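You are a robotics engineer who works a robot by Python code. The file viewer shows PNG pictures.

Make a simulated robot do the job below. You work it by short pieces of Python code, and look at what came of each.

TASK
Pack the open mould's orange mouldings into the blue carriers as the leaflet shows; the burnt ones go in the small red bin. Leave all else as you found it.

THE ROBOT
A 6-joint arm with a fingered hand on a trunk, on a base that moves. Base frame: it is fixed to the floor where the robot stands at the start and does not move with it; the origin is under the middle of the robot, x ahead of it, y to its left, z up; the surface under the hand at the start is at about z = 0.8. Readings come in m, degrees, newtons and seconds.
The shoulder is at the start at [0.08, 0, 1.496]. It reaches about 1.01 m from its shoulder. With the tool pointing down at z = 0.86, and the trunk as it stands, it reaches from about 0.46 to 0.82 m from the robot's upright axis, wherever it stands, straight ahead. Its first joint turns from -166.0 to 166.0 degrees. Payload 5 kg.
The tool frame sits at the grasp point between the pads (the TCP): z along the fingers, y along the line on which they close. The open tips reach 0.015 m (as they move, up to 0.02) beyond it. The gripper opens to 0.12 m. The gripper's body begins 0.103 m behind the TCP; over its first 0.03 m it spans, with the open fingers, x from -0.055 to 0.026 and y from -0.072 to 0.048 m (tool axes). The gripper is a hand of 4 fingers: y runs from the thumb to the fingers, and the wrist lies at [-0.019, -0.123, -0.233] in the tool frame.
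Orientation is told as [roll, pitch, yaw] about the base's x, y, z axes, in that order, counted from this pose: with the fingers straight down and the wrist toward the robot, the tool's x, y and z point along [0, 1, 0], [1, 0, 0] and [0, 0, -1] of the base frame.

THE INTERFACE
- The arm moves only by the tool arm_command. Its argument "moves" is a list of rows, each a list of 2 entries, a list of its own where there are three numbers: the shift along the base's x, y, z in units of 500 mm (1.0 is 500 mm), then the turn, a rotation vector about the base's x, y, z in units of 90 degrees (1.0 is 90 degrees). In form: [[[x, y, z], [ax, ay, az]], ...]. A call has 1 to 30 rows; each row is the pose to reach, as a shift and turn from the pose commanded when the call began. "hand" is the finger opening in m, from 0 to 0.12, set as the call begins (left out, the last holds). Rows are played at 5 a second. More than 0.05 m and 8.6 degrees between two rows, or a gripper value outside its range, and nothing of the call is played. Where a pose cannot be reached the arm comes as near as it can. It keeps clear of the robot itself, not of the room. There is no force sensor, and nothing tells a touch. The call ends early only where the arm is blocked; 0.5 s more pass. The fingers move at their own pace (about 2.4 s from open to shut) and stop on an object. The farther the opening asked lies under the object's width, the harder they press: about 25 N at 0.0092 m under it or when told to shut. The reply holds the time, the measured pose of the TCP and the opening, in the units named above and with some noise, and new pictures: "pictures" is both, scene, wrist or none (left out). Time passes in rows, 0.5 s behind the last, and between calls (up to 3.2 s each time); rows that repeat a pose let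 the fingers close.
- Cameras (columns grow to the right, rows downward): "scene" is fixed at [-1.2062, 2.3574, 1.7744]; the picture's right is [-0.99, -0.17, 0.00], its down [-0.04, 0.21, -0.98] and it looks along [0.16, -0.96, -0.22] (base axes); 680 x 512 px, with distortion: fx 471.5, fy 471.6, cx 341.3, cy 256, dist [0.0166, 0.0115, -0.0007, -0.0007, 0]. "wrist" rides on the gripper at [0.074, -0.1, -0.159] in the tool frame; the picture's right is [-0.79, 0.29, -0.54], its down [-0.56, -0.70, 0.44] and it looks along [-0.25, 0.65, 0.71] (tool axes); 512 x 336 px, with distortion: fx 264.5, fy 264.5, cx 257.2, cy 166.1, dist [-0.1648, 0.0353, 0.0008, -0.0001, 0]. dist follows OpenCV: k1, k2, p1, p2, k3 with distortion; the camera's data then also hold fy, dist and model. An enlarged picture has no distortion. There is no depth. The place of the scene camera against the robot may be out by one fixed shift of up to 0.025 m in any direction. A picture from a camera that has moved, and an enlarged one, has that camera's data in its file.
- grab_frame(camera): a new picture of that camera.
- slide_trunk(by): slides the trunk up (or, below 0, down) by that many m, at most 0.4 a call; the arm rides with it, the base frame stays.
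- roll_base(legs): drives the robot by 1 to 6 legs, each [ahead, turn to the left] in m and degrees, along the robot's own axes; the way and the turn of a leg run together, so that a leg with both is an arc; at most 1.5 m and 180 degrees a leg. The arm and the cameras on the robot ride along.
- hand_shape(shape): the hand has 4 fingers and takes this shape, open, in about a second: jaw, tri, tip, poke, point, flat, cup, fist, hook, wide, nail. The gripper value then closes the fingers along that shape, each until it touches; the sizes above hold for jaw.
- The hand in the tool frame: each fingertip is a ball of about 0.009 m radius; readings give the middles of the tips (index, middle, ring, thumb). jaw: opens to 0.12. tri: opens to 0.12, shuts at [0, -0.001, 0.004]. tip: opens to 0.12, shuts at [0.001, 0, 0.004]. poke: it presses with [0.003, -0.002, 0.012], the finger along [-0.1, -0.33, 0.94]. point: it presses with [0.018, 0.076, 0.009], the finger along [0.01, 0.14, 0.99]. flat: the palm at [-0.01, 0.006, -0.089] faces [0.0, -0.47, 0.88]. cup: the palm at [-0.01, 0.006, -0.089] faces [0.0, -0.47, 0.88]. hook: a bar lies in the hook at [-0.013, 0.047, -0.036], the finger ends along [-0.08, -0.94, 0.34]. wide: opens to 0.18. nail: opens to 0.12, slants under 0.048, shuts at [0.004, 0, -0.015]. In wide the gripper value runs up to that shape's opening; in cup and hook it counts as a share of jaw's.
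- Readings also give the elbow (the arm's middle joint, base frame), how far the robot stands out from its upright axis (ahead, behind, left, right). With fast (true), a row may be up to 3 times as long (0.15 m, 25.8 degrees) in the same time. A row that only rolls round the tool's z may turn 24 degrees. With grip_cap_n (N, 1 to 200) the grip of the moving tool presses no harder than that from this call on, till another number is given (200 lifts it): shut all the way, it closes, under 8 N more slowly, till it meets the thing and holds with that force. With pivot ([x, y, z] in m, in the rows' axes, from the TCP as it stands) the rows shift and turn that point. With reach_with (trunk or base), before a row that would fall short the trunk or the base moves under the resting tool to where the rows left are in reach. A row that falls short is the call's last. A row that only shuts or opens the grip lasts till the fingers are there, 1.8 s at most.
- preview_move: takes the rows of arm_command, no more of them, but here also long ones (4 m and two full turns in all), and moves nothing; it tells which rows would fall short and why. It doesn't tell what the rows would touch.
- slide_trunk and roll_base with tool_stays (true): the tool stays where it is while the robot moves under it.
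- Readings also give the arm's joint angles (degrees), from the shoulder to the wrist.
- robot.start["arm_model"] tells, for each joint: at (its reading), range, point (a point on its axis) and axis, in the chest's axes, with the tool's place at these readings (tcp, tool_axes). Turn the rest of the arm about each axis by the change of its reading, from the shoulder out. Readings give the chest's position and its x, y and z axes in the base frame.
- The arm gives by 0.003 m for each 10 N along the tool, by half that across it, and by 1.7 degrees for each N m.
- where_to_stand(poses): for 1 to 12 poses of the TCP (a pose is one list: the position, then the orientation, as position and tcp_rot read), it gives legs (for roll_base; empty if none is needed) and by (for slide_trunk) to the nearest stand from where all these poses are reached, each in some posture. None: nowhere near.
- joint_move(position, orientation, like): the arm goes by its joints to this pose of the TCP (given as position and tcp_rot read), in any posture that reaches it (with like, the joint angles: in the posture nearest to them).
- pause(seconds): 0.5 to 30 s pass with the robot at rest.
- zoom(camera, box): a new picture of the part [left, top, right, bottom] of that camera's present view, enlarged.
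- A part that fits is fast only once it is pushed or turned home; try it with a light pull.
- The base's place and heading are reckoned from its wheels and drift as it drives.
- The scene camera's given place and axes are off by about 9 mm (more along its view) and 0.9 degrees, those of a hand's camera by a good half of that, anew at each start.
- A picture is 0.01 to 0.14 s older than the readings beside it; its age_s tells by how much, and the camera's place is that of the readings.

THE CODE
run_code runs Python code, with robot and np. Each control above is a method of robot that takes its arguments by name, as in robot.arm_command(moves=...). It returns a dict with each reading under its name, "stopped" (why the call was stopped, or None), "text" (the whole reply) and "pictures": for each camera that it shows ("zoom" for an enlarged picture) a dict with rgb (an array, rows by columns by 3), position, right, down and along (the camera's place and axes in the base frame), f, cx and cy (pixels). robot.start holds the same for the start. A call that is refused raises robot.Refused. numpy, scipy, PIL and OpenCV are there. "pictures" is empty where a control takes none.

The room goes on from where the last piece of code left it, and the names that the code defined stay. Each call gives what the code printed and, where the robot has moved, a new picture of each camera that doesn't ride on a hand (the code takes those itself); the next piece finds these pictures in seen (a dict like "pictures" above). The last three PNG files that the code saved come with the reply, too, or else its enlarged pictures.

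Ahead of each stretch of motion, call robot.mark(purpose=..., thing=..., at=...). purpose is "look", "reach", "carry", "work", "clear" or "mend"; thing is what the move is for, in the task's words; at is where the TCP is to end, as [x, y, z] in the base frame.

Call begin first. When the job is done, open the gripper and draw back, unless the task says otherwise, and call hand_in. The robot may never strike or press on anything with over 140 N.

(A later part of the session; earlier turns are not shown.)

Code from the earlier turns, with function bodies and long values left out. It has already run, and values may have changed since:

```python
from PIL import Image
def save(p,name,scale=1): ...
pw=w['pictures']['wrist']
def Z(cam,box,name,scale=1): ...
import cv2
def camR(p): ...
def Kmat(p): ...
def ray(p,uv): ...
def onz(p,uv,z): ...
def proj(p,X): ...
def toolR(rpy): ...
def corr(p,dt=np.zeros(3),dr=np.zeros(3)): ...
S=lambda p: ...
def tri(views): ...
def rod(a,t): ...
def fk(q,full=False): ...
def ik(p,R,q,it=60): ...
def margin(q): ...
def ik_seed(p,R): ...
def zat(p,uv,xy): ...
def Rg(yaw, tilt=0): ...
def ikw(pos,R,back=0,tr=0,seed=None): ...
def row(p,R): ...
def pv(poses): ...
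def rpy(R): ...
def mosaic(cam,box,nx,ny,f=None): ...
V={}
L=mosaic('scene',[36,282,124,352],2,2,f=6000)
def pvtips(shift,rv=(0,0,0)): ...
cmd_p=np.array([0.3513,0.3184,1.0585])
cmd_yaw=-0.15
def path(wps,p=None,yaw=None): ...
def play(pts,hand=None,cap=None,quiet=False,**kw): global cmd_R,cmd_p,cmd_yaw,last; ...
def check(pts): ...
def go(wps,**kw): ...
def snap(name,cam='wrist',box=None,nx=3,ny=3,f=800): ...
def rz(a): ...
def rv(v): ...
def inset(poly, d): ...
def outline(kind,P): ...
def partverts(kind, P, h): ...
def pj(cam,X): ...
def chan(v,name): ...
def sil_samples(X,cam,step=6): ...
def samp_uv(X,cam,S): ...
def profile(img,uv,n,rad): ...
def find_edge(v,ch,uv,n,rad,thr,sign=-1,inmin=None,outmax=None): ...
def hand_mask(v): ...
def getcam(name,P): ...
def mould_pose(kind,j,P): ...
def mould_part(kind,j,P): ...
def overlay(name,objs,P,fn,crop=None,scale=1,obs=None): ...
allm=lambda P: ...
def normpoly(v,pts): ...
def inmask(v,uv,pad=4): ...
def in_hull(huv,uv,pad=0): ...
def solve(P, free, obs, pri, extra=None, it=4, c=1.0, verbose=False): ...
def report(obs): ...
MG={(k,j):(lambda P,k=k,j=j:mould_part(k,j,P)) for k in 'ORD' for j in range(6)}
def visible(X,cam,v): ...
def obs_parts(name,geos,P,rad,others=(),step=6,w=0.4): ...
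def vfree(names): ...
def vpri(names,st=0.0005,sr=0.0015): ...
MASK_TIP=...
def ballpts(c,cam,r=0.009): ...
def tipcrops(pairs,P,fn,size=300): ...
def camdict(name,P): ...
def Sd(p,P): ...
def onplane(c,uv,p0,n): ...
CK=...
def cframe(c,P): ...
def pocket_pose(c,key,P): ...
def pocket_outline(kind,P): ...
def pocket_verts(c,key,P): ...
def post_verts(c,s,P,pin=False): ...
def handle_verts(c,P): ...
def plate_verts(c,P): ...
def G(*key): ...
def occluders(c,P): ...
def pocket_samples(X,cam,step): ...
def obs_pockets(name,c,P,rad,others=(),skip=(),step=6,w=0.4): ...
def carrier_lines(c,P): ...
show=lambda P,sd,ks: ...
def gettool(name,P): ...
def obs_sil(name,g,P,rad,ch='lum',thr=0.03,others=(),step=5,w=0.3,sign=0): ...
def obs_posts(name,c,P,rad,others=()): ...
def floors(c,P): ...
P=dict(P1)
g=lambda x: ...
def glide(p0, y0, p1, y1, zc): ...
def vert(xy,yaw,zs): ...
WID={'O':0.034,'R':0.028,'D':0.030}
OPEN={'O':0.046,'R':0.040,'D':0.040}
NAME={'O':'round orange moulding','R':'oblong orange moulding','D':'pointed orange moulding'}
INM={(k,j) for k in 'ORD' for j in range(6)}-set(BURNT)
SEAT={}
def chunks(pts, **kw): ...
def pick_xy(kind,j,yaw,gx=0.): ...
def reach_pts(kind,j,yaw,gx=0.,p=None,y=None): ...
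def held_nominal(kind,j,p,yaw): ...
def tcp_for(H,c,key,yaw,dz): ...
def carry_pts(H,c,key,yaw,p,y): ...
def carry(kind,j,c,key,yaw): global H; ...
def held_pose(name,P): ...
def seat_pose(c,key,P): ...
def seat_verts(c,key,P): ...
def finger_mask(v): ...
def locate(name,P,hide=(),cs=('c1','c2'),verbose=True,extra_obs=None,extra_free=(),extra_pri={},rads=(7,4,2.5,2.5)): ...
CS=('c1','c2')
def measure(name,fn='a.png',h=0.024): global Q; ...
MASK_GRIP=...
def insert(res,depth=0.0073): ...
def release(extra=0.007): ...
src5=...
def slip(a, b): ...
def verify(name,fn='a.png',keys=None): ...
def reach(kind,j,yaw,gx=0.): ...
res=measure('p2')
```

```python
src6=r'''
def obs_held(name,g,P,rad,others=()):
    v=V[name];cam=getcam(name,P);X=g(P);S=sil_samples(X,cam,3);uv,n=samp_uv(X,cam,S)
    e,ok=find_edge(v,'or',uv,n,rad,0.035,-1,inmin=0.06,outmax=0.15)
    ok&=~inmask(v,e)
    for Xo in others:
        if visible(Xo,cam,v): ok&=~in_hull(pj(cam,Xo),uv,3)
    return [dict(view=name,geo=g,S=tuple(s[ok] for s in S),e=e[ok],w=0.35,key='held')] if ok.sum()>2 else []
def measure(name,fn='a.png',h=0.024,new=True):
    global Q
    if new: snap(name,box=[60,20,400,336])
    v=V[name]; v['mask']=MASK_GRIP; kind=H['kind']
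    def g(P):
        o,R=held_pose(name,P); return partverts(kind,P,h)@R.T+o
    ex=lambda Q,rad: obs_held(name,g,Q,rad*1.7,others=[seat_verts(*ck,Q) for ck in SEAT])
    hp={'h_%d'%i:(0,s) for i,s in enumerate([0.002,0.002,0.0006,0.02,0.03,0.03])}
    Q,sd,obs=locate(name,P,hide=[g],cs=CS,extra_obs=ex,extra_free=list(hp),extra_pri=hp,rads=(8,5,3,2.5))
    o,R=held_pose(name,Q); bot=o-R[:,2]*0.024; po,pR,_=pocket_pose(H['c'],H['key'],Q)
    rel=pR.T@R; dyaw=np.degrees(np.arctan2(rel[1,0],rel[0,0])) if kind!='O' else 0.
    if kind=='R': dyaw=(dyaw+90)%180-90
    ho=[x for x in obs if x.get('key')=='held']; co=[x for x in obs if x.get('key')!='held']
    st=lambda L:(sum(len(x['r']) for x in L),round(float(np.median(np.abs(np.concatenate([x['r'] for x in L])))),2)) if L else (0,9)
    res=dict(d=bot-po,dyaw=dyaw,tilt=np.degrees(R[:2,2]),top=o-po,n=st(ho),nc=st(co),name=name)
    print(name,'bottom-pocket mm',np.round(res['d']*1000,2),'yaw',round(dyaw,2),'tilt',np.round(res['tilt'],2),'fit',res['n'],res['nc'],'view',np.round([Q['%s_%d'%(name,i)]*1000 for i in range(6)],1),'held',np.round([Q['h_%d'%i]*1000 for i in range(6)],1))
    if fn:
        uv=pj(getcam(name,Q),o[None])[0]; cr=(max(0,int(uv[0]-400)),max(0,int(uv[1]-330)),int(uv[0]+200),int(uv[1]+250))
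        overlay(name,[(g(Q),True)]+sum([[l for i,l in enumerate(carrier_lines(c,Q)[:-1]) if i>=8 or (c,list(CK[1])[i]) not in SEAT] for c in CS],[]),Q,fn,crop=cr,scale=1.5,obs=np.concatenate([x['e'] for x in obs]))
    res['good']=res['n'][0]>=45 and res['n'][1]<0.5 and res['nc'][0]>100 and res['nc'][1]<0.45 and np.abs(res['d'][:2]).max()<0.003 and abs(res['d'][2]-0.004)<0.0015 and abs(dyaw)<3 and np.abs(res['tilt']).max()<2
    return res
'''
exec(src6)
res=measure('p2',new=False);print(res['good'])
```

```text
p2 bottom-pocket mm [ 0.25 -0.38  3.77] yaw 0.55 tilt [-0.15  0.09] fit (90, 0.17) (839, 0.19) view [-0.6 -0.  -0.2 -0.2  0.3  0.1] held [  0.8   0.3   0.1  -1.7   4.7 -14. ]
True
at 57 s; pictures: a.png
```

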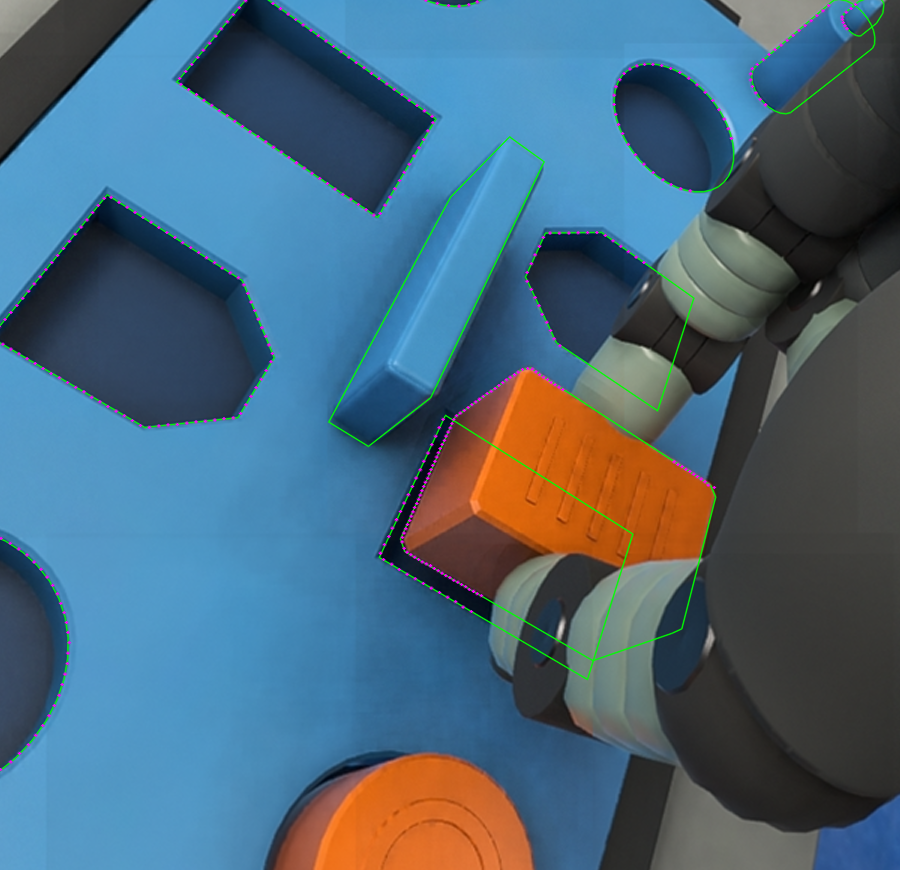

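```python
def seat(res,fn='b.png'):
    n=res['name']; insert(res,0.0076)
    v=snap(n+'b',box=[60,20,400,336]); s=slip(n,n+'b'); dz=last['position'][2]-cmd_p[2]
    print('slip px',s,'dz',round(dz*1000,1))
    if np.abs(s).max()>3 or dz>0.002:
        overlay(n+'b',[],P,fn,crop=(300,300,1100,1000)); raise RuntimeError('not in')
    release()
    return verify(n+'v',fn)
seat(res)
reach('D',0,-90)
carry('D',0,'c1',(-1,2),-90)
res=measure('p3');print(res['good'])
```

```text
t 57.8 cmd [ 0.2781 -0.1695  0.8301] -90.55 err mm [-1.1  0.5  0.4] [-0.2, -0.1, -90.3] w 0.0243 tips [0.0016, 0.0199, 0.0051] [0.0022, -0.0208, 0.0034] J [7.8, -5.1, 0.0, 87.7, -37.4, -79.6, 88.4] chest [-0.1505, -0.0014, 1.5548]
slip px [-1 -1] dz 0.4
t 60.1 cmd [ 0.2781 -0.1695  0.897 ] -90.55 err mm [-0.2 -1.7  0.8] [-0.1, -0.1, -90.3] w 0.0352 tips [-0.0006, 0.027, 0.0043] [-0.0006, -0.0269, 0.0044] J [7.9, -6.5, 0.0, 100.4, -36.6, -88.5, 81.4] chest [-0.1519, -0.0001, 1.555]
  seat ('c1', (-1, 0)) O mm [-0.1  0.3 -0.1] deg [-0.  0.  0.] n 78 0.27
  seat ('c1', (-1, 1)) R mm [ 0.2 -0.  -2. ] deg [ 0.  -0.1 -0.8] n 48 0.19
p2v view [-0.2 -0.3  0.5 -0.8 -2.5  0. ] n 1090 0.21
t 62.4 cmd [0.418  0.0378 0.868 ] -90 err mm [-0.2  0.9 -1.3] [-0.2, -0.2, -90.3] w 0.039 tips [0.0016, 0.0295, 0.0047] [0.0, -0.0295, 0.0032] J [-19.1, 18.5, 0.0, 64.4, -34.8, -95.7, 109.7] chest [-0.152, 0.0003, 1.5551]
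Traceback (most recent call last):
  File "code40", line 12, in <module>
    carry('D',0,'c1',(-1,2),-90)
    ~~~~~^^^^^^^^^^^^^^^^^^^^^^^
AssertionError: 0.0244
at 64 s; pictures: scene, b.png
```

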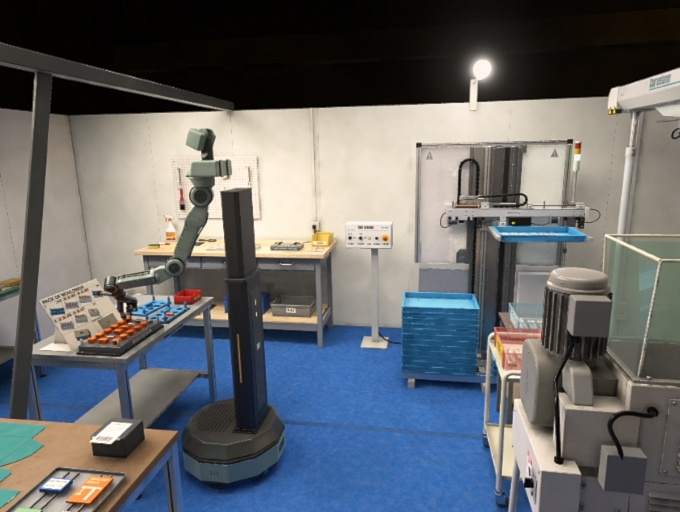

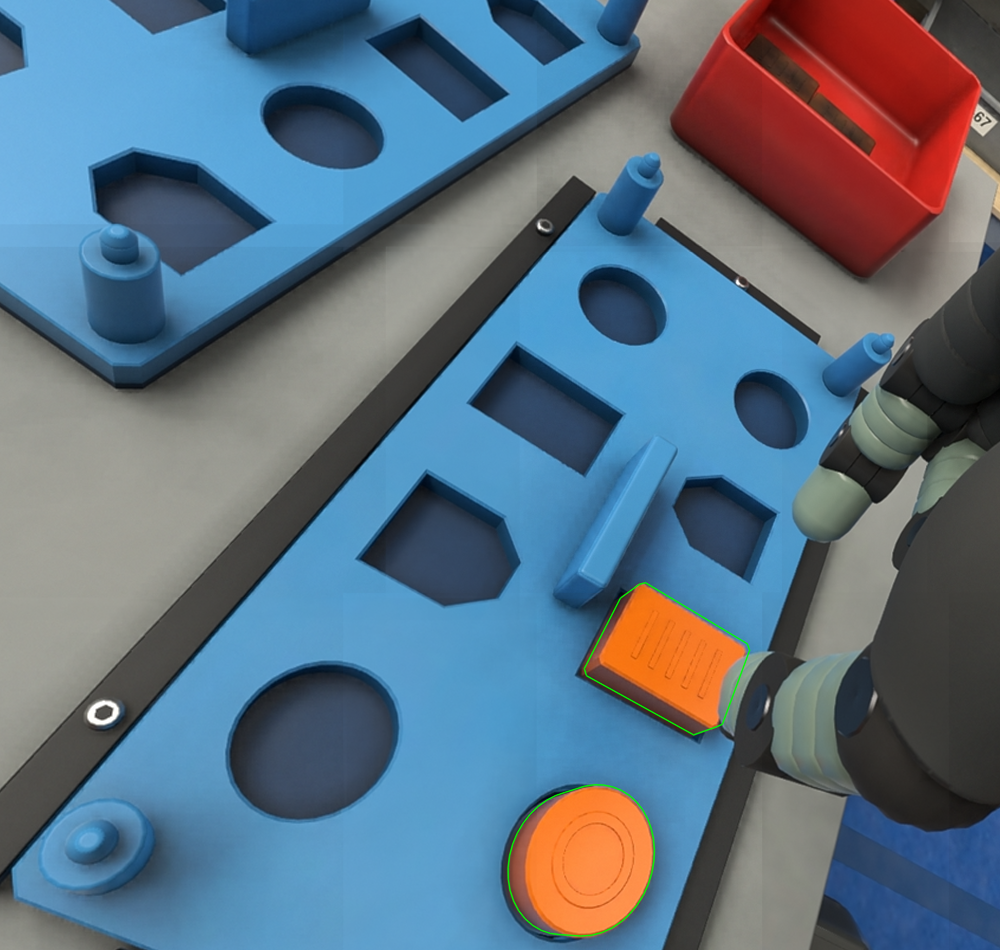

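```python
print(last['text'])
snap('g3'); overlay('g3',[(mould_part(k,j,P),True) for k,j in INM],P,'a.png',crop=(450,300,1000,800),scale=1.8)
snap('sg3','scene',[105,305,150,340],1,1,6000); save(V['sg3'],'b.png',1.6)
```

```text
time_s: 63.7
position: [0.4177, 0.0386, 0.8669]
tcp_rot: [-0.2, -0.1, -90.3]
width: 0.0244
shape: tip
fingertips: [[0.0026, 0.0218, 0.0045], [-0.0115, -0.0046, -0.0639], [-0.0335, -0.0083, -0.0731], [0.0002, -0.0215, 0.003]]
joint angles: [-19.1, 18.4, 0.0, 64.5, -34.8, -95.7, 109.6]
elbow: [0.0873, 0.0514, 1.1821]
joints allow a turn about the tool's z of: [60.0, -230.0]
trunk travel left (down, up): [-0.835, 0.005]
robot x, y, heading: [-0.1524, -0.0033, -0.2]
stands out: [0.661, 0.296, 0.338, 0.338]
chest position: [-0.1522, 0.0001, 1.5551]
chest axes: [[1.0, -0.0022, 0.0], [0.0022, 1.0, 0.0], [0.0, 0.0, 1.0]]
at 64 s; pictures: a.png, b.png
```

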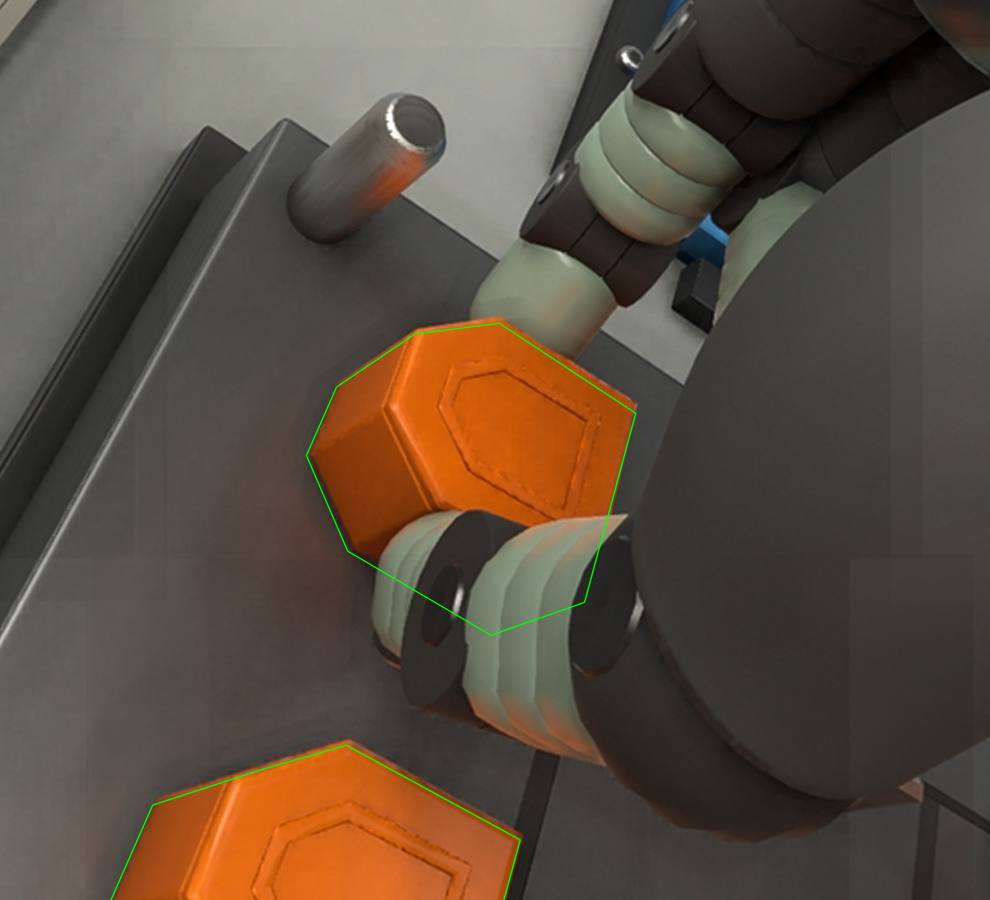

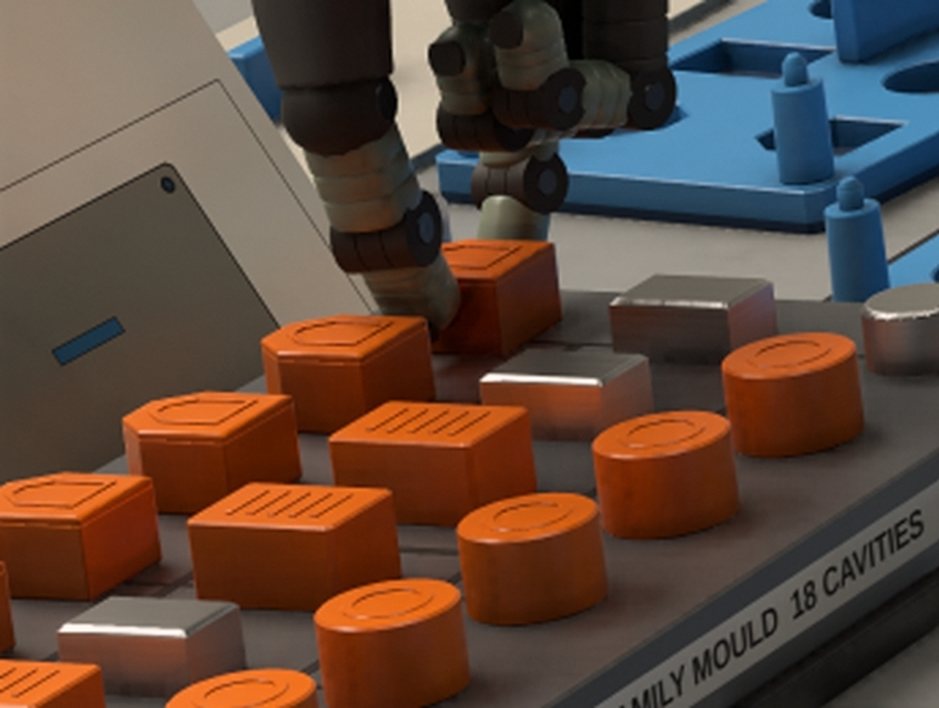

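```python
def carry(kind,j,c,key,yaw,close=True):
    global H
    H=held_nominal(kind,j,cmd_p,cmd_yaw); H.update(c=c,key=key)
    if close: play([(cmd_p.copy(),cmd_yaw)],hand=WID[kind]-0.013,cap=15,quiet=True)
    ft=np.array(last['fingertips']); w=ft[0,1]-ft[3,1]-0.0142; assert abs(w-WID[kind])<0.004,w
    robot.mark(purpose='carry',thing=NAME[kind]+' to its pocket in the blue carrier',at=tcp_for(H,c,key,yaw,-0.0075).tolist())
    chunks(carry_pts(H,c,key,yaw,cmd_p,cmd_yaw)); INM.discard((kind,j))
carry('D',0,'c1',(-1,2),-90,close=False)
res=measure('p3');print(res['good'])
```

```text
t 66.9 cmd [ 0.2782 -0.2279  0.8415] -90 err mm [-0.2  1.1 -0.4] [-0.2, -0.1, -90.3] w 0.0245 tips [0.0026, 0.0218, 0.0045] [0.0002, -0.0215, 0.003] J [17.3, -3.7, 0.0, 88.2, -36.5, -75.3, 79.4] chest [-0.1523, 0.0, 1.5551]
p3 bottom-pocket mm [ 0.24 -0.78  4.06] yaw 0.4 tilt [-0.04 -0.14] fit (87, 0.16) (674, 0.16) view [-0.2  0.2  0.2  0.7  2.1  1.3] held [  0.5   1.    0.1   1.8   1.7 -11.4]
True
at 67 s; pictures: scene, a.png
```

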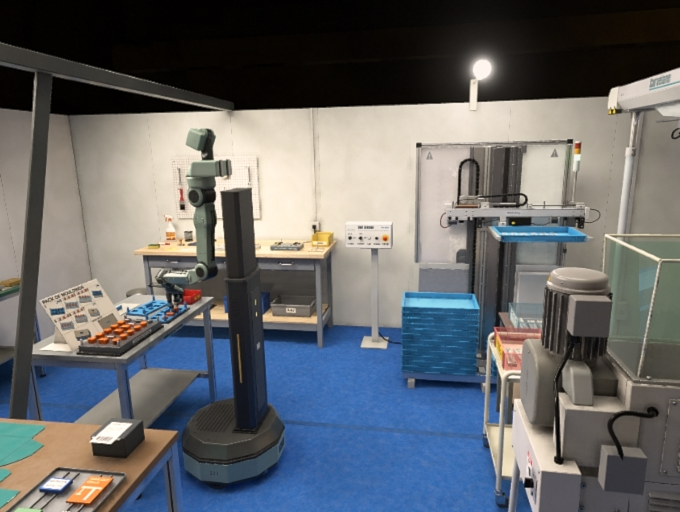

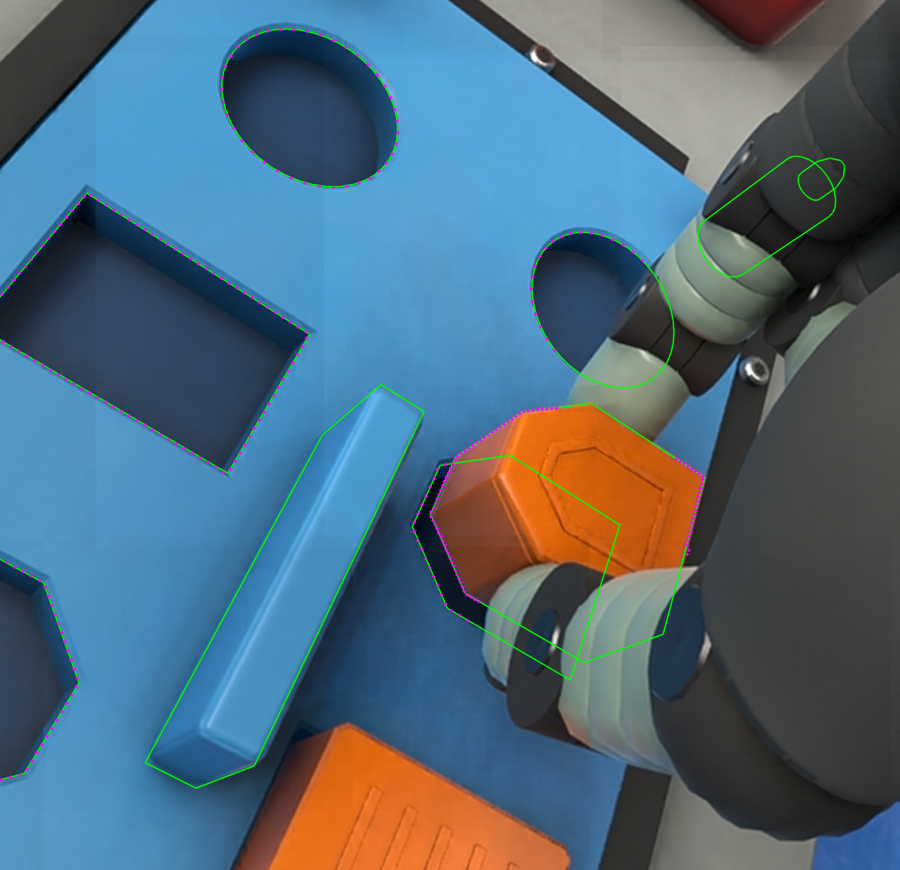

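```python
seat(res)
def toolpts(sname,wname,uv,x):
    c=camdict(sname,P);p,y=V[sname]['cmd'];Rt=Rg(y)
    return (onplane(c,uv,p+Rt@[x,0,0],Rt[:,0])-p)@Rt
print('ring discs',toolpts('sp1',None,np.array([[681,122],[768,147]])/1.6,-0.0455))
print('ring discs',toolpts('sg3',None,np.array([[568,98],[656,97]])/1.6,-0.0455))
print('index DIP disc',toolpts('sp1',None,np.array([[697,213]])/1.6,-0.009),'thumb IP disc',toolpts('sp1',None,np.array([[546,262]])/1.6,-0.011))
V['L']=L;L['cmd']=V['s2']['cmd']
print('middle discs (from the index side)',toolpts('L',None,[[733,152],[818,158]],-0.003))
print('middle lowest',toolpts('L',None,[[738,176],[780,172],[825,177]],-0.013))
print('index discs',toolpts('L',None,[[655,143],[660,212]],0.011))
im=Image.fromarray(np.clip(255*(L['rgb'][0:320,620:1060]/255.)**0.55,0,255).astype(np.uint8)).resize((1320,960),Image.LANCZOS);im.save('c.png')
```

```text
t 68.2 cmd [ 0.278  -0.2271  0.8298] -90.4 err mm [ 0.  -1.  -0.8] [-0.1, -0.1, -90.2] w 0.0245 tips [0.0026, 0.0218, 0.0045] [0.0002, -0.0215, 0.003] J [17.3, -3.4, 0.0, 85.8, -36.8, -73.7, 80.7] chest [-0.1522, 0.0001, 1.5551]
slip px [0 0] dz -0.8
t 70.3 cmd [ 0.278  -0.2271  0.897 ] -90.4 err mm [-1.2 -0.9  0.1] [-0.1, -0.1, -90.3] w 0.0356 tips [0.0011, 0.0272, 0.0049] [0.0, -0.0292, 0.0038] J [17.3, -4.8, 0.0, 98.7, -35.4, -82.9, 73.9] chest [-0.1513, -0.0006, 1.5547]
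  seat ('c1', (-1, 1)) R mm [ 0.2  0.1 -1.6] deg [ 0.  -0.1 -1.1] n 93 0.13
  seat ('c1', (-1, 2)) D mm [ 0.2 -0.  -2.3] deg [ 0.  -0.   0.2] n 59 0.15
p3v view [-1.2  0.1  0.4 -0.1 -0.7  0.5] n 919 0.2
ring discs [[-0.0455 -0.0136 -0.062 ]
 [-0.0455  0.0217 -0.0429]]
ring discs [[-0.0455 -0.0119 -0.055 ]
 [-0.0455  0.0276 -0.0418]]
index DIP disc [[-0.009   0.0317 -0.0158]] thumb IP disc [[-0.011  -0.0352 -0.0234]]
middle discs (from the index side) [[-0.003   0.0394 -0.0385]
 [-0.003   0.0024 -0.0372]]
middle lowest [[-0.013   0.0466 -0.0253]
 [-0.013   0.0278 -0.0275]
 [-0.013   0.0082 -0.0261]]
index discs [[ 0.011   0.062  -0.0458]
 [ 0.011   0.0641 -0.0174]]
at 70 s; pictures: scene, b.png, c.png
```

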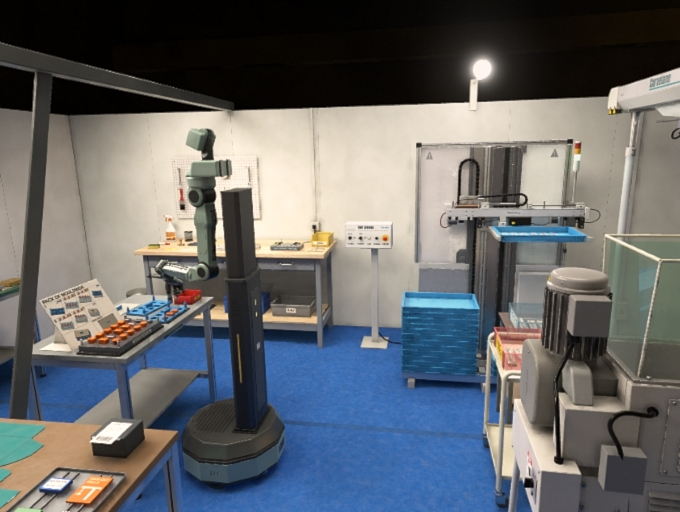

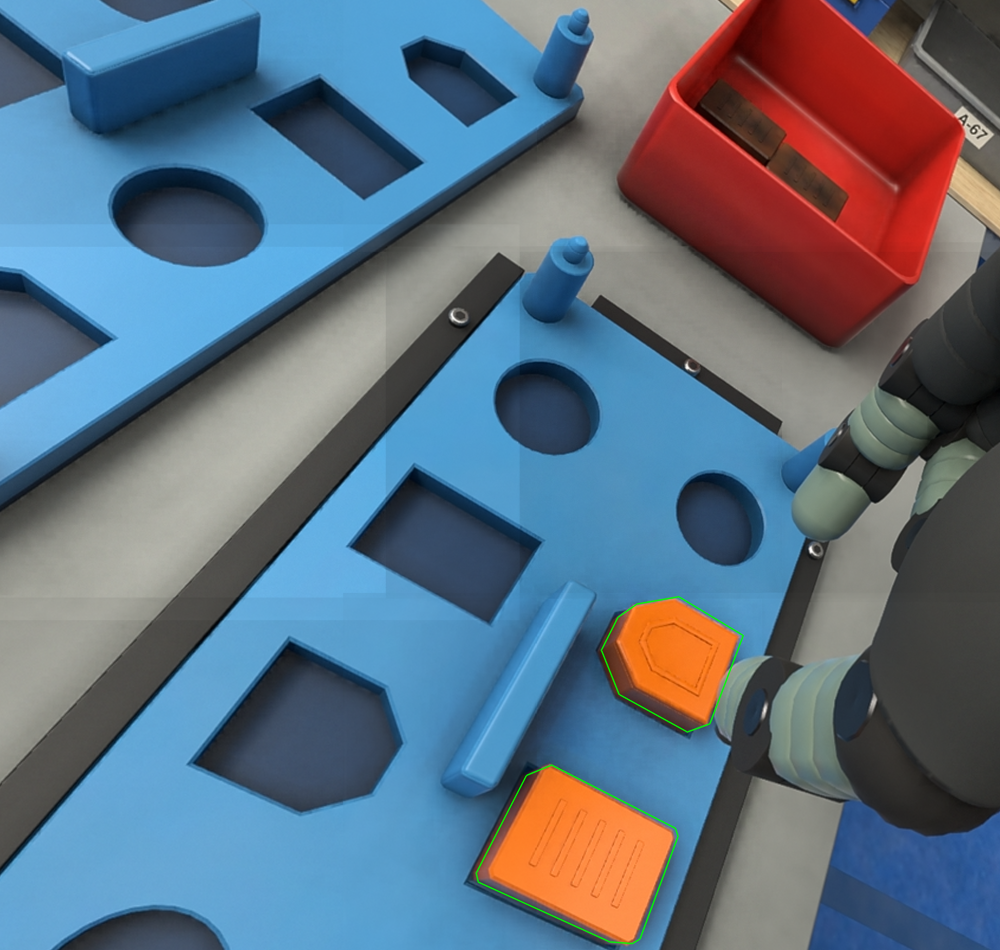

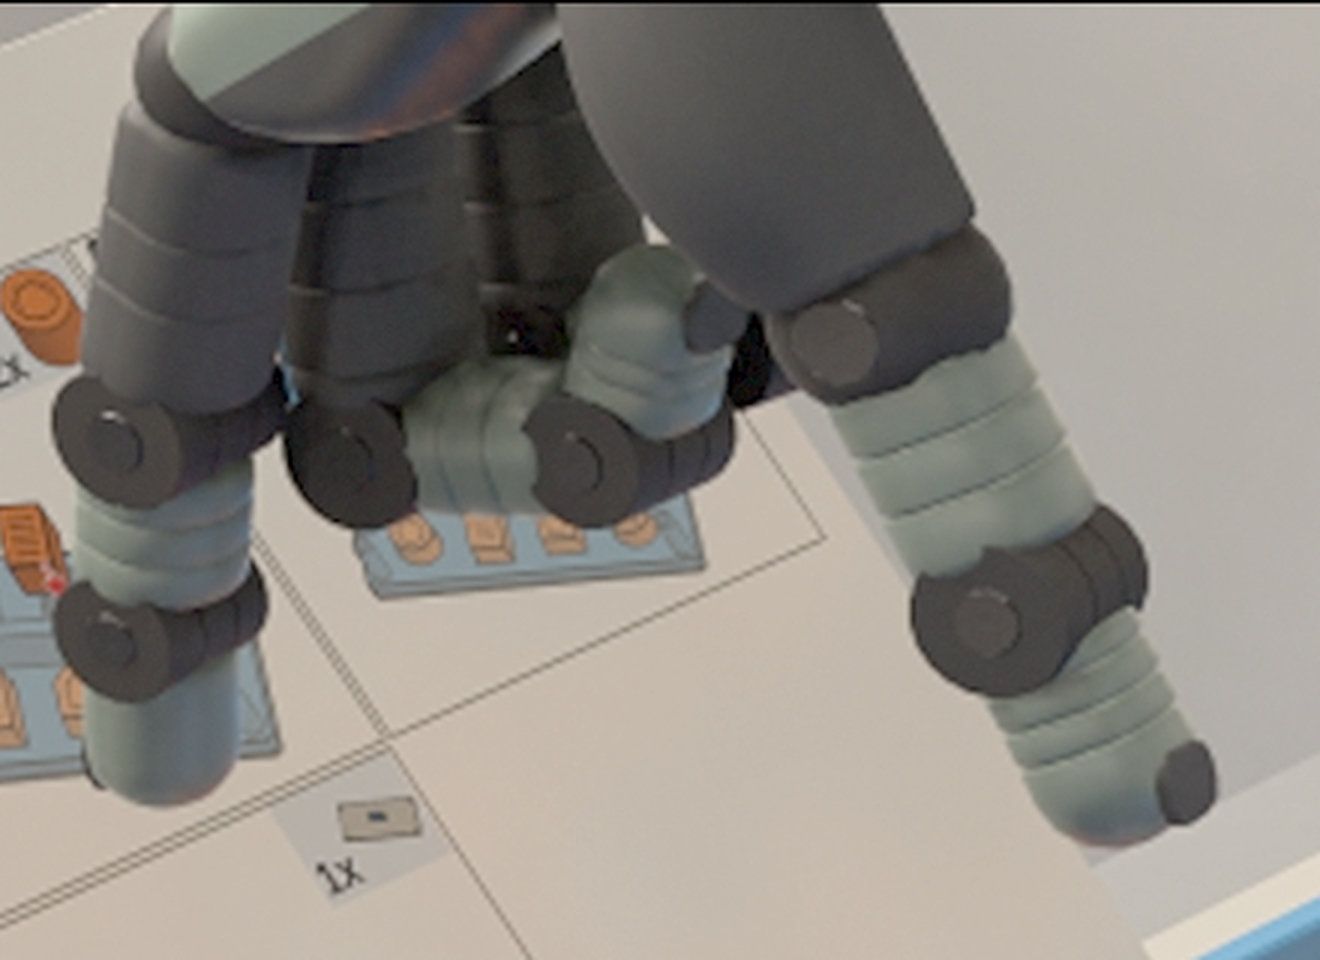

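```python
def seat_pose(c,key,P):
    o,R,kind=pocket_pose(c,key,P); n='s%s%d%d'%(c,key[0]+1,key[1]); d=np.array([P.get(n+'_%d'%i,0.) for i in range(6)])
    return o+[0,0,0.0145]+d[:3],rv(d[3:])@R,kind,n
def seat_verts(c,key,P):
    o,R,kind,_=seat_pose(c,key,P); return partverts(kind,P,0.0155)@R.T+o
reach('O',1,-68)
carry('O',1,'c1',(-1,3),-68)
res=measure('p4');print(res['good'])
snap('sp4','scene',[150,290,200,328],1,1,6000); save(V['sp4'],'b.png',1.6)
```

```text
t 72.8 cmd [0.2822 0.0976 0.868 ] -68 err mm [ 1.3 -0.5  0. ] [0.1, 0.1, -68.0] w 0.0434 tips [0.0, 0.0306, 0.0052] [0.0, -0.0327, 0.0034] J [-35.3, -3.3, 0.0, 92.2, -36.1, -96.9, 101.2] chest [-0.1511, -0.0006, 1.5548]
t 77.7 cmd [ 0.2783 -0.2862  0.8415] -68 err mm [ 0.8 -0.2  0.5] [0.1, 0.1, -68.0] w 0.0275 tips [0.0006, 0.0218, 0.0052] [-0.0006, -0.0251, 0.0028] J [32.1, -5.1, 0.0, 89.6, -25.0, -55.8, 44.6] chest [-0.1511, -0.0008, 1.5548]
p4 bottom-pocket mm [-0.25  0.56  4.14] yaw 0.0 tilt [-0.45 -0.44] fit (73, 0.24) (644, 0.2) view [-0.5  0.1  0.  -0.6  1.7 -1.9] held [ 0.1 -0.2 -0.1  0.5  8.8 -0. ]
True
at 78 s; pictures: scene, a.png, b.png
```

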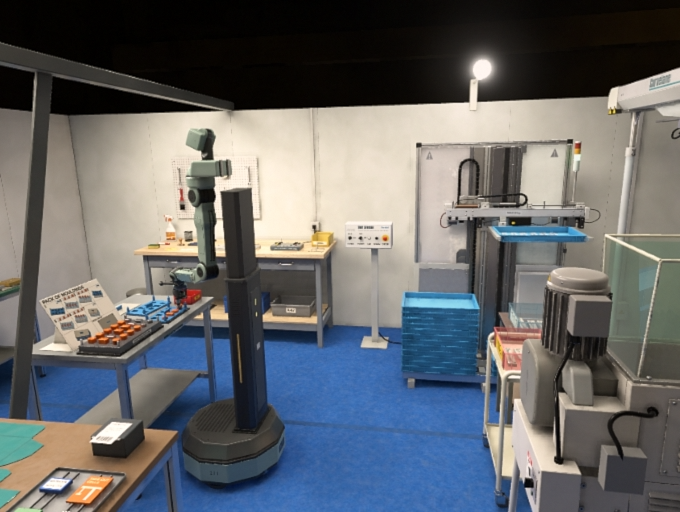

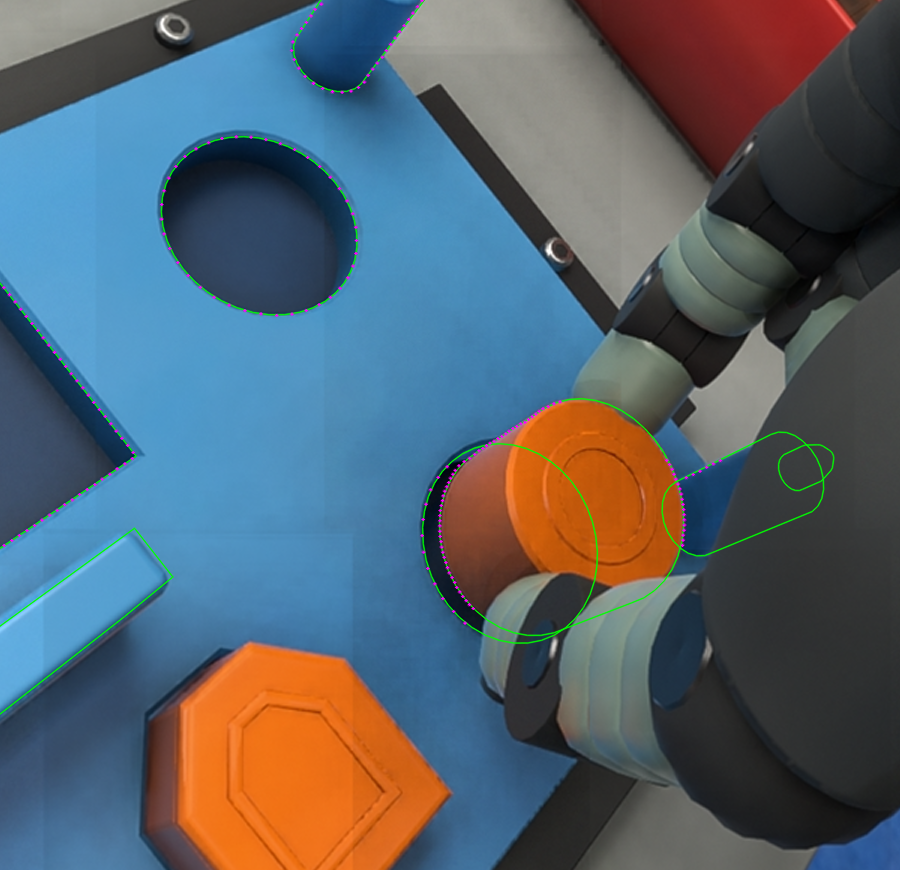

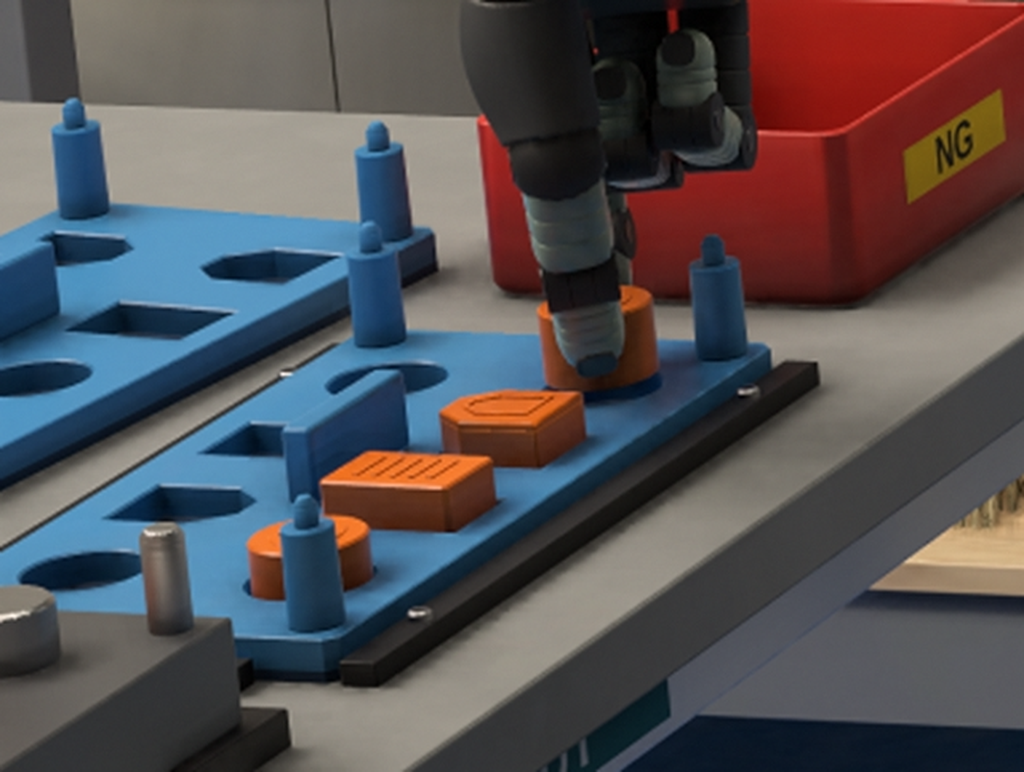

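```python
seat(res)
w3=camdict('w3',P)
print('leaflet foot',onz(w3,[[222,350],[780,315]],0.8045))
print('leaflet top-left',tri([(camdict('s2',P),[52,321]),(corr(pw,np.zeros(3),np.zeros(3)),np.array([615,72])/2)]))
a=reach_pts('D',3,90); check(a); print(len(a))
```

```text
t 78.8 cmd [ 0.2785 -0.2867  0.8297] -68.0 err mm [ 1.1 -0.2  0.1] [0.1, 0.1, -68.0] w 0.0275 tips [0.0006, 0.0218, 0.0052] [-0.0006, -0.0251, 0.0028] J [32.1, -4.6, 0.0, 87.1, -25.6, -54.0, 45.7] chest [-0.151, -0.0008, 1.5548]
slip px [0 0] dz 0.1
t 80.9 cmd [ 0.2785 -0.2867  0.897 ] -68.0 err mm [1.6 0.5 1.2] [0.2, 0.0, -68.0] w 0.0422 tips [0.0, 0.0303, 0.0053] [-0.0015, -0.0311, 0.003] J [32.0, -5.9, 0.0, 99.8, -22.8, -64.3, 40.4] chest [-0.1512, -0.0006, 1.5547]
  seat ('c1', (-1, 1)) R mm [0.6 0.  2.9] deg [-0.  -0.1 -1. ] n 75 0.21
  seat ('c1', (-1, 2)) D mm [ 0.2  0.1 -0.3] deg [ 0.1 -0.1  0.6] n 99 0.24
  seat ('c1', (-1, 3)) O mm [-0.1  0.1 -0.6] deg [ 0. -0.  0.] n 45 0.3
p4v view [ 1.   0.4  0.   0.6 -1.3 -0.7] n 893 0.19
leaflet foot [[0.5109 0.3632 0.8045]
 [0.5078 0.0475 0.8045]]
leaflet top-left (array([0.6553, 0.3652, 1.0681]), [array([0.1, 0.2]), array([ 0.1, -0.1])])
22
at 81 s; pictures: scene, b.png
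```

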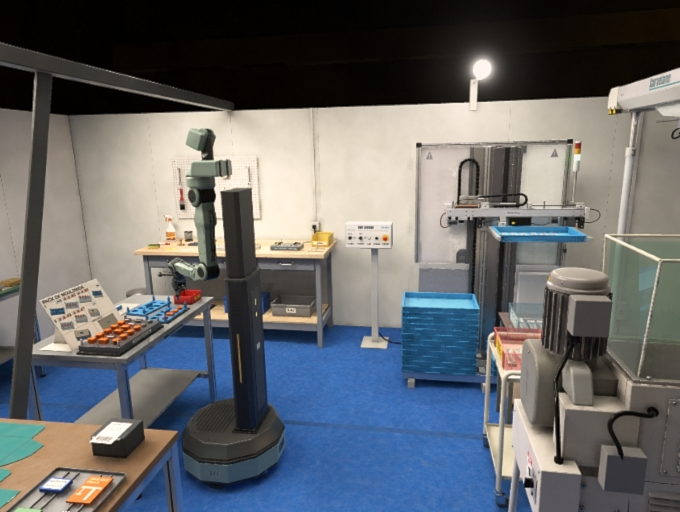

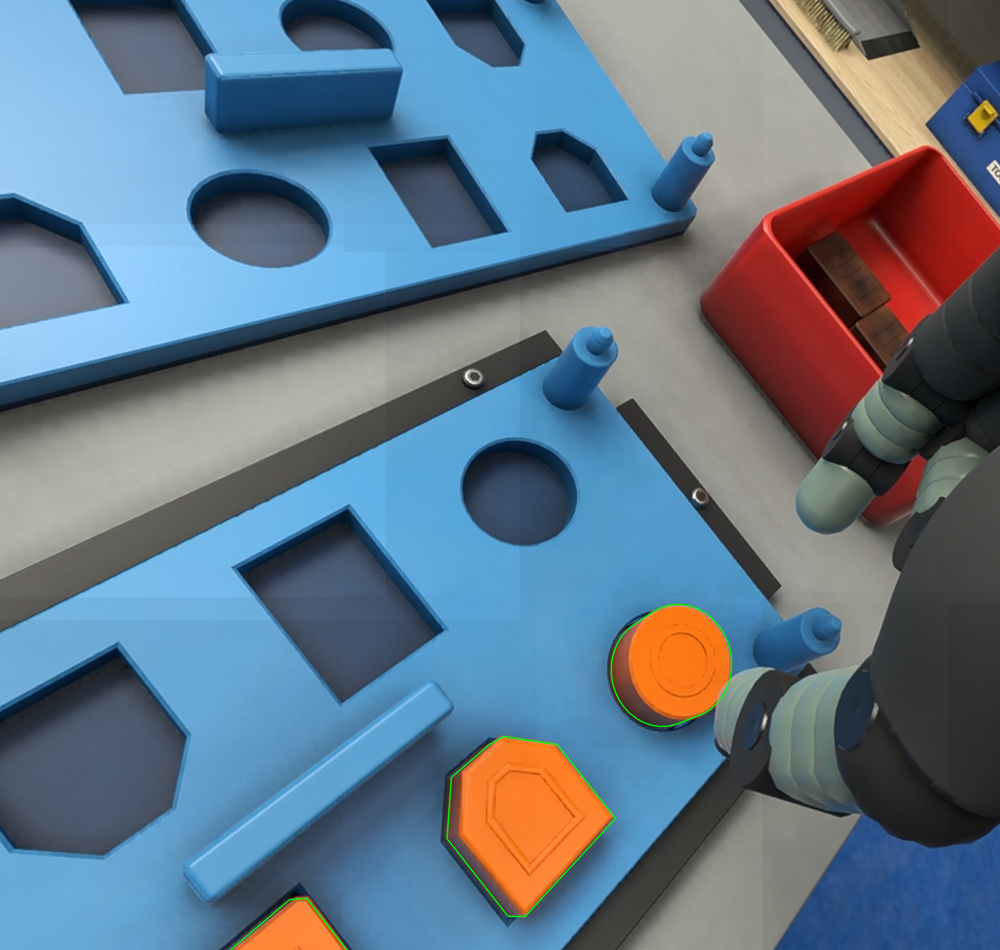

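```python
def mould_view(name,fn=None):
    v=snap(name,box=[60,20,400,336]); v['mask']=MASK_TIP; Q=dict(P); pr=vpri([name],0.001,0.002)
    for rad in (10,5,3):
        ob=obs_parts(name,{k:MG[k] for k in INM},Q,rad); Q,sd=solve(Q,vfree([name]),ob,pr,c=rad/3,it=2)
    d=np.array([Q['%s_%d'%(name,i)] for i in range(6)]); print(name,'view',np.round(d*1000,1),'n',sum(len(o['r']) for o in ob))
    if fn: overlay(name,[(mould_part(k,j,P),True) for k,j in INM],P,fn,crop=(200,150,1150,1050))
    return d
reach('D',3,90,gx=-0.001)
d=mould_view('g5','a.png')
```

```text
t 85.6 cmd [0.4188 0.2182 0.868 ] 90 err mm [ 0.9  0.4 -0.7] [-0.1, 0.2, 90.4] w 0.0422 tips [0.0, 0.0303, 0.0053] [-0.0015, -0.0311, 0.003] J [-10.8, 22.1, 0.0, 59.0, 37.3, -76.5, -87.0] chest [-0.1516, -0.0005, 1.555]
g5 view [ 0.5  0.3  0.6 -3.3 -2.   1.7] n 826
at 86 s; pictures: scene, a.png
```

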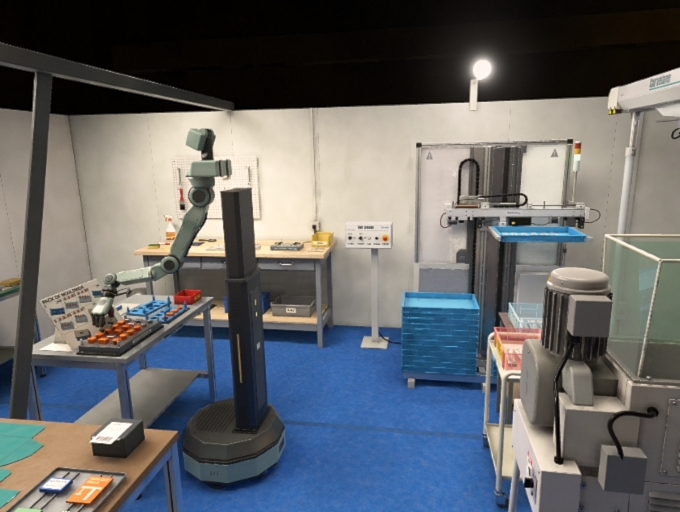

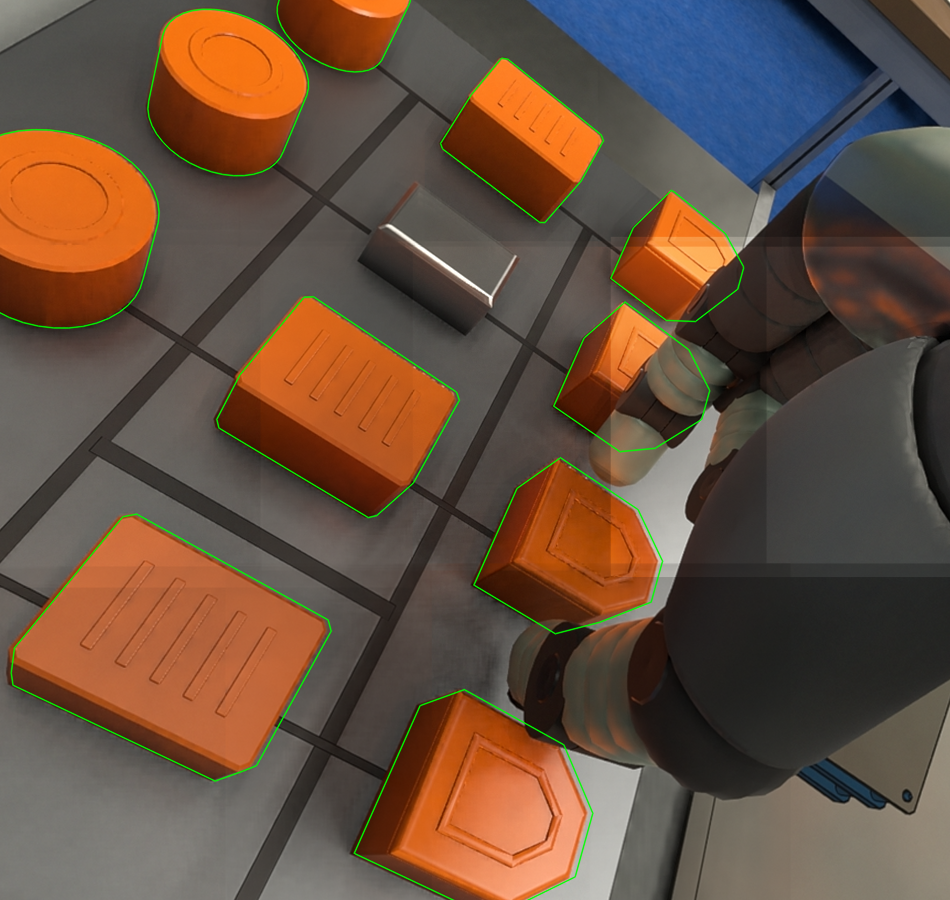

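```python
carry('D',3,'c1',(1,1),-90)
res=measure('p5');print(res['good'])
```

```text
t 93.0 cmd [ 0.3513 -0.17    0.8415] -90 err mm [ 1.1  0.1 -0.7] [0.0, -0.2, -89.9] w 0.0265 tips [0.0017, 0.0193, 0.004] [-0.0001, -0.0232, 0.0031] J [6.4, 5.0, 0.0, 78.2, -37.5, -80.7, 88.9] chest [-0.152, -0.0008, 1.555]
p5 bottom-pocket mm [1.58 0.14 3.4 ] yaw 0.16 tilt [0.12 0.26] fit (96, 0.22) (781, 0.19) view [ 1.   0.1 -0.7  0.1 -0.1 -0.9] held [ 0.6 -0.1 -0.1 -1.9 -1.9 -2.7]
True
at 93 s; pictures: scene, a.png
```

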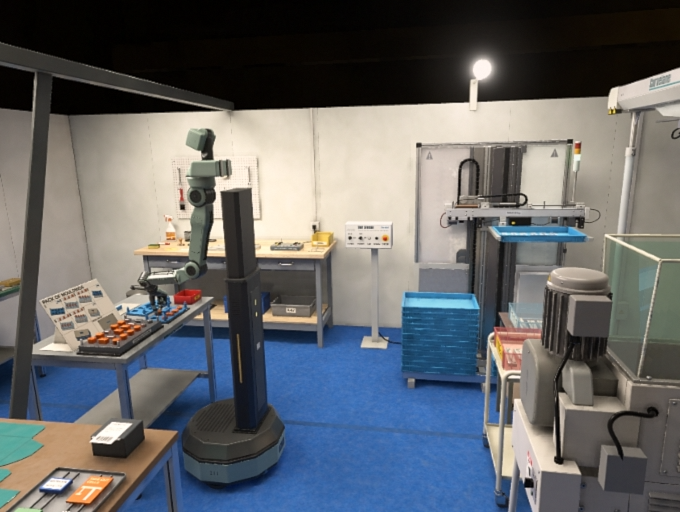

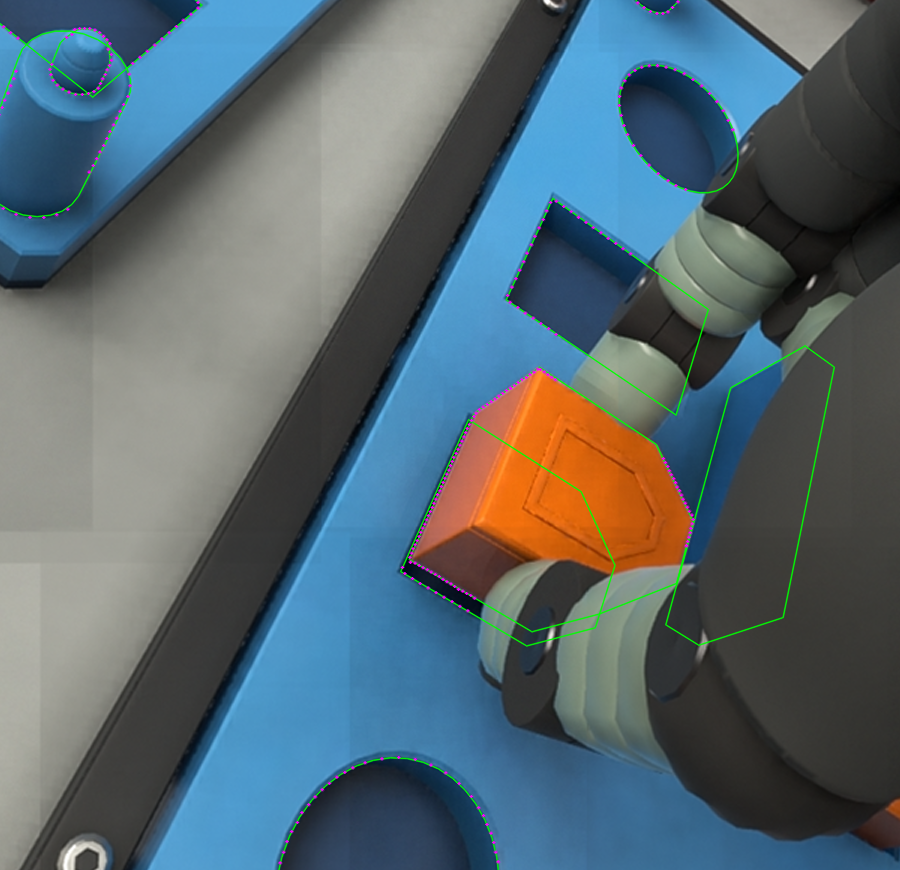

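```python
seat(res)
reach('R',2,-90)
carry('R',2,'c1',(1,2),-90)
res=measure('p6');print(res['good'])
```

```text
t 94.3 cmd [ 0.3498 -0.1701  0.8305] -90.16 err mm [0.7 0.  0.4] [0.0, -0.1, -89.9] w 0.0265 tips [0.0017, 0.0193, 0.004] [-0.0001, -0.0232, 0.0031] J [6.4, 5.1, 0.0, 76.3, -37.6, -79.2, 90.0] chest [-0.1519, -0.0008, 1.555]
slip px [0 0] dz 0.4
t 96.4 cmd [ 0.3498 -0.1701  0.897 ] -90.16 err mm [-0.3 -0.1  0.5] [0.1, -0.1, -89.9] w 0.0379 tips [0.0002, 0.0266, 0.0057] [-0.0001, -0.0279, 0.0024] J [6.4, 3.4, 0.0, 89.6, -36.8, -88.4, 83.0] chest [-0.1521, -0.0008, 1.5549]
  seat ('c1', (-1, 0)) O mm [-0.1  0.1  0.6] deg [ 0.  0. -0.] n 40 0.1
  seat ('c1', (-1, 2)) D mm [ 0.   0.  -0.6] deg [0.  0.  0.1] n 15 0.13
  seat ('c1', (1, 1)) D mm [ 0.4 -0.3 -1.3] deg [-0.1 -0.1  0.3] n 55 0.17
p5v view [-0.1  0.6  0.4  0.1 -1.4 -0.2] n 911 0.23
t 99.0 cmd [0.3502 0.1579 0.868 ] -90 err mm [-0.2 -0.2  1. ] [0.0, -0.2, -89.9] w 0.0379 tips [0.0002, 0.0266, 0.0057] [-0.0001, -0.0279, 0.0024] J [-35.2, 17.2, 0.0, 66.6, -30.8, -104.9, 122.6] chest [-0.152, -0.0005, 1.555]
t 104.0 cmd [ 0.3502 -0.228   0.8415] -90 err mm [-0.4  0.3 -0.6] [0.0, -0.1, -89.9] w 0.0253 tips [0.0007, 0.0201, 0.0037] [0.0004, -0.0212, 0.0033] J [14.4, 6.3, 0.0, 76.6, -37.1, -75.6, 82.6] chest [-0.1525, 0.0, 1.5556]
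p6 bottom-pocket mm [0.57 0.04 4.07] yaw 0.66 tilt [-0.12  0.14] fit (92, 0.17) (737, 0.17) view [-0.7  0.3  0.2  0.7  0.1  0.9] held [  1.2   0.2   0.1  -0.7   2.7 -11.4]
True
at 104 s; pictures: scene, b.png, a.png
```

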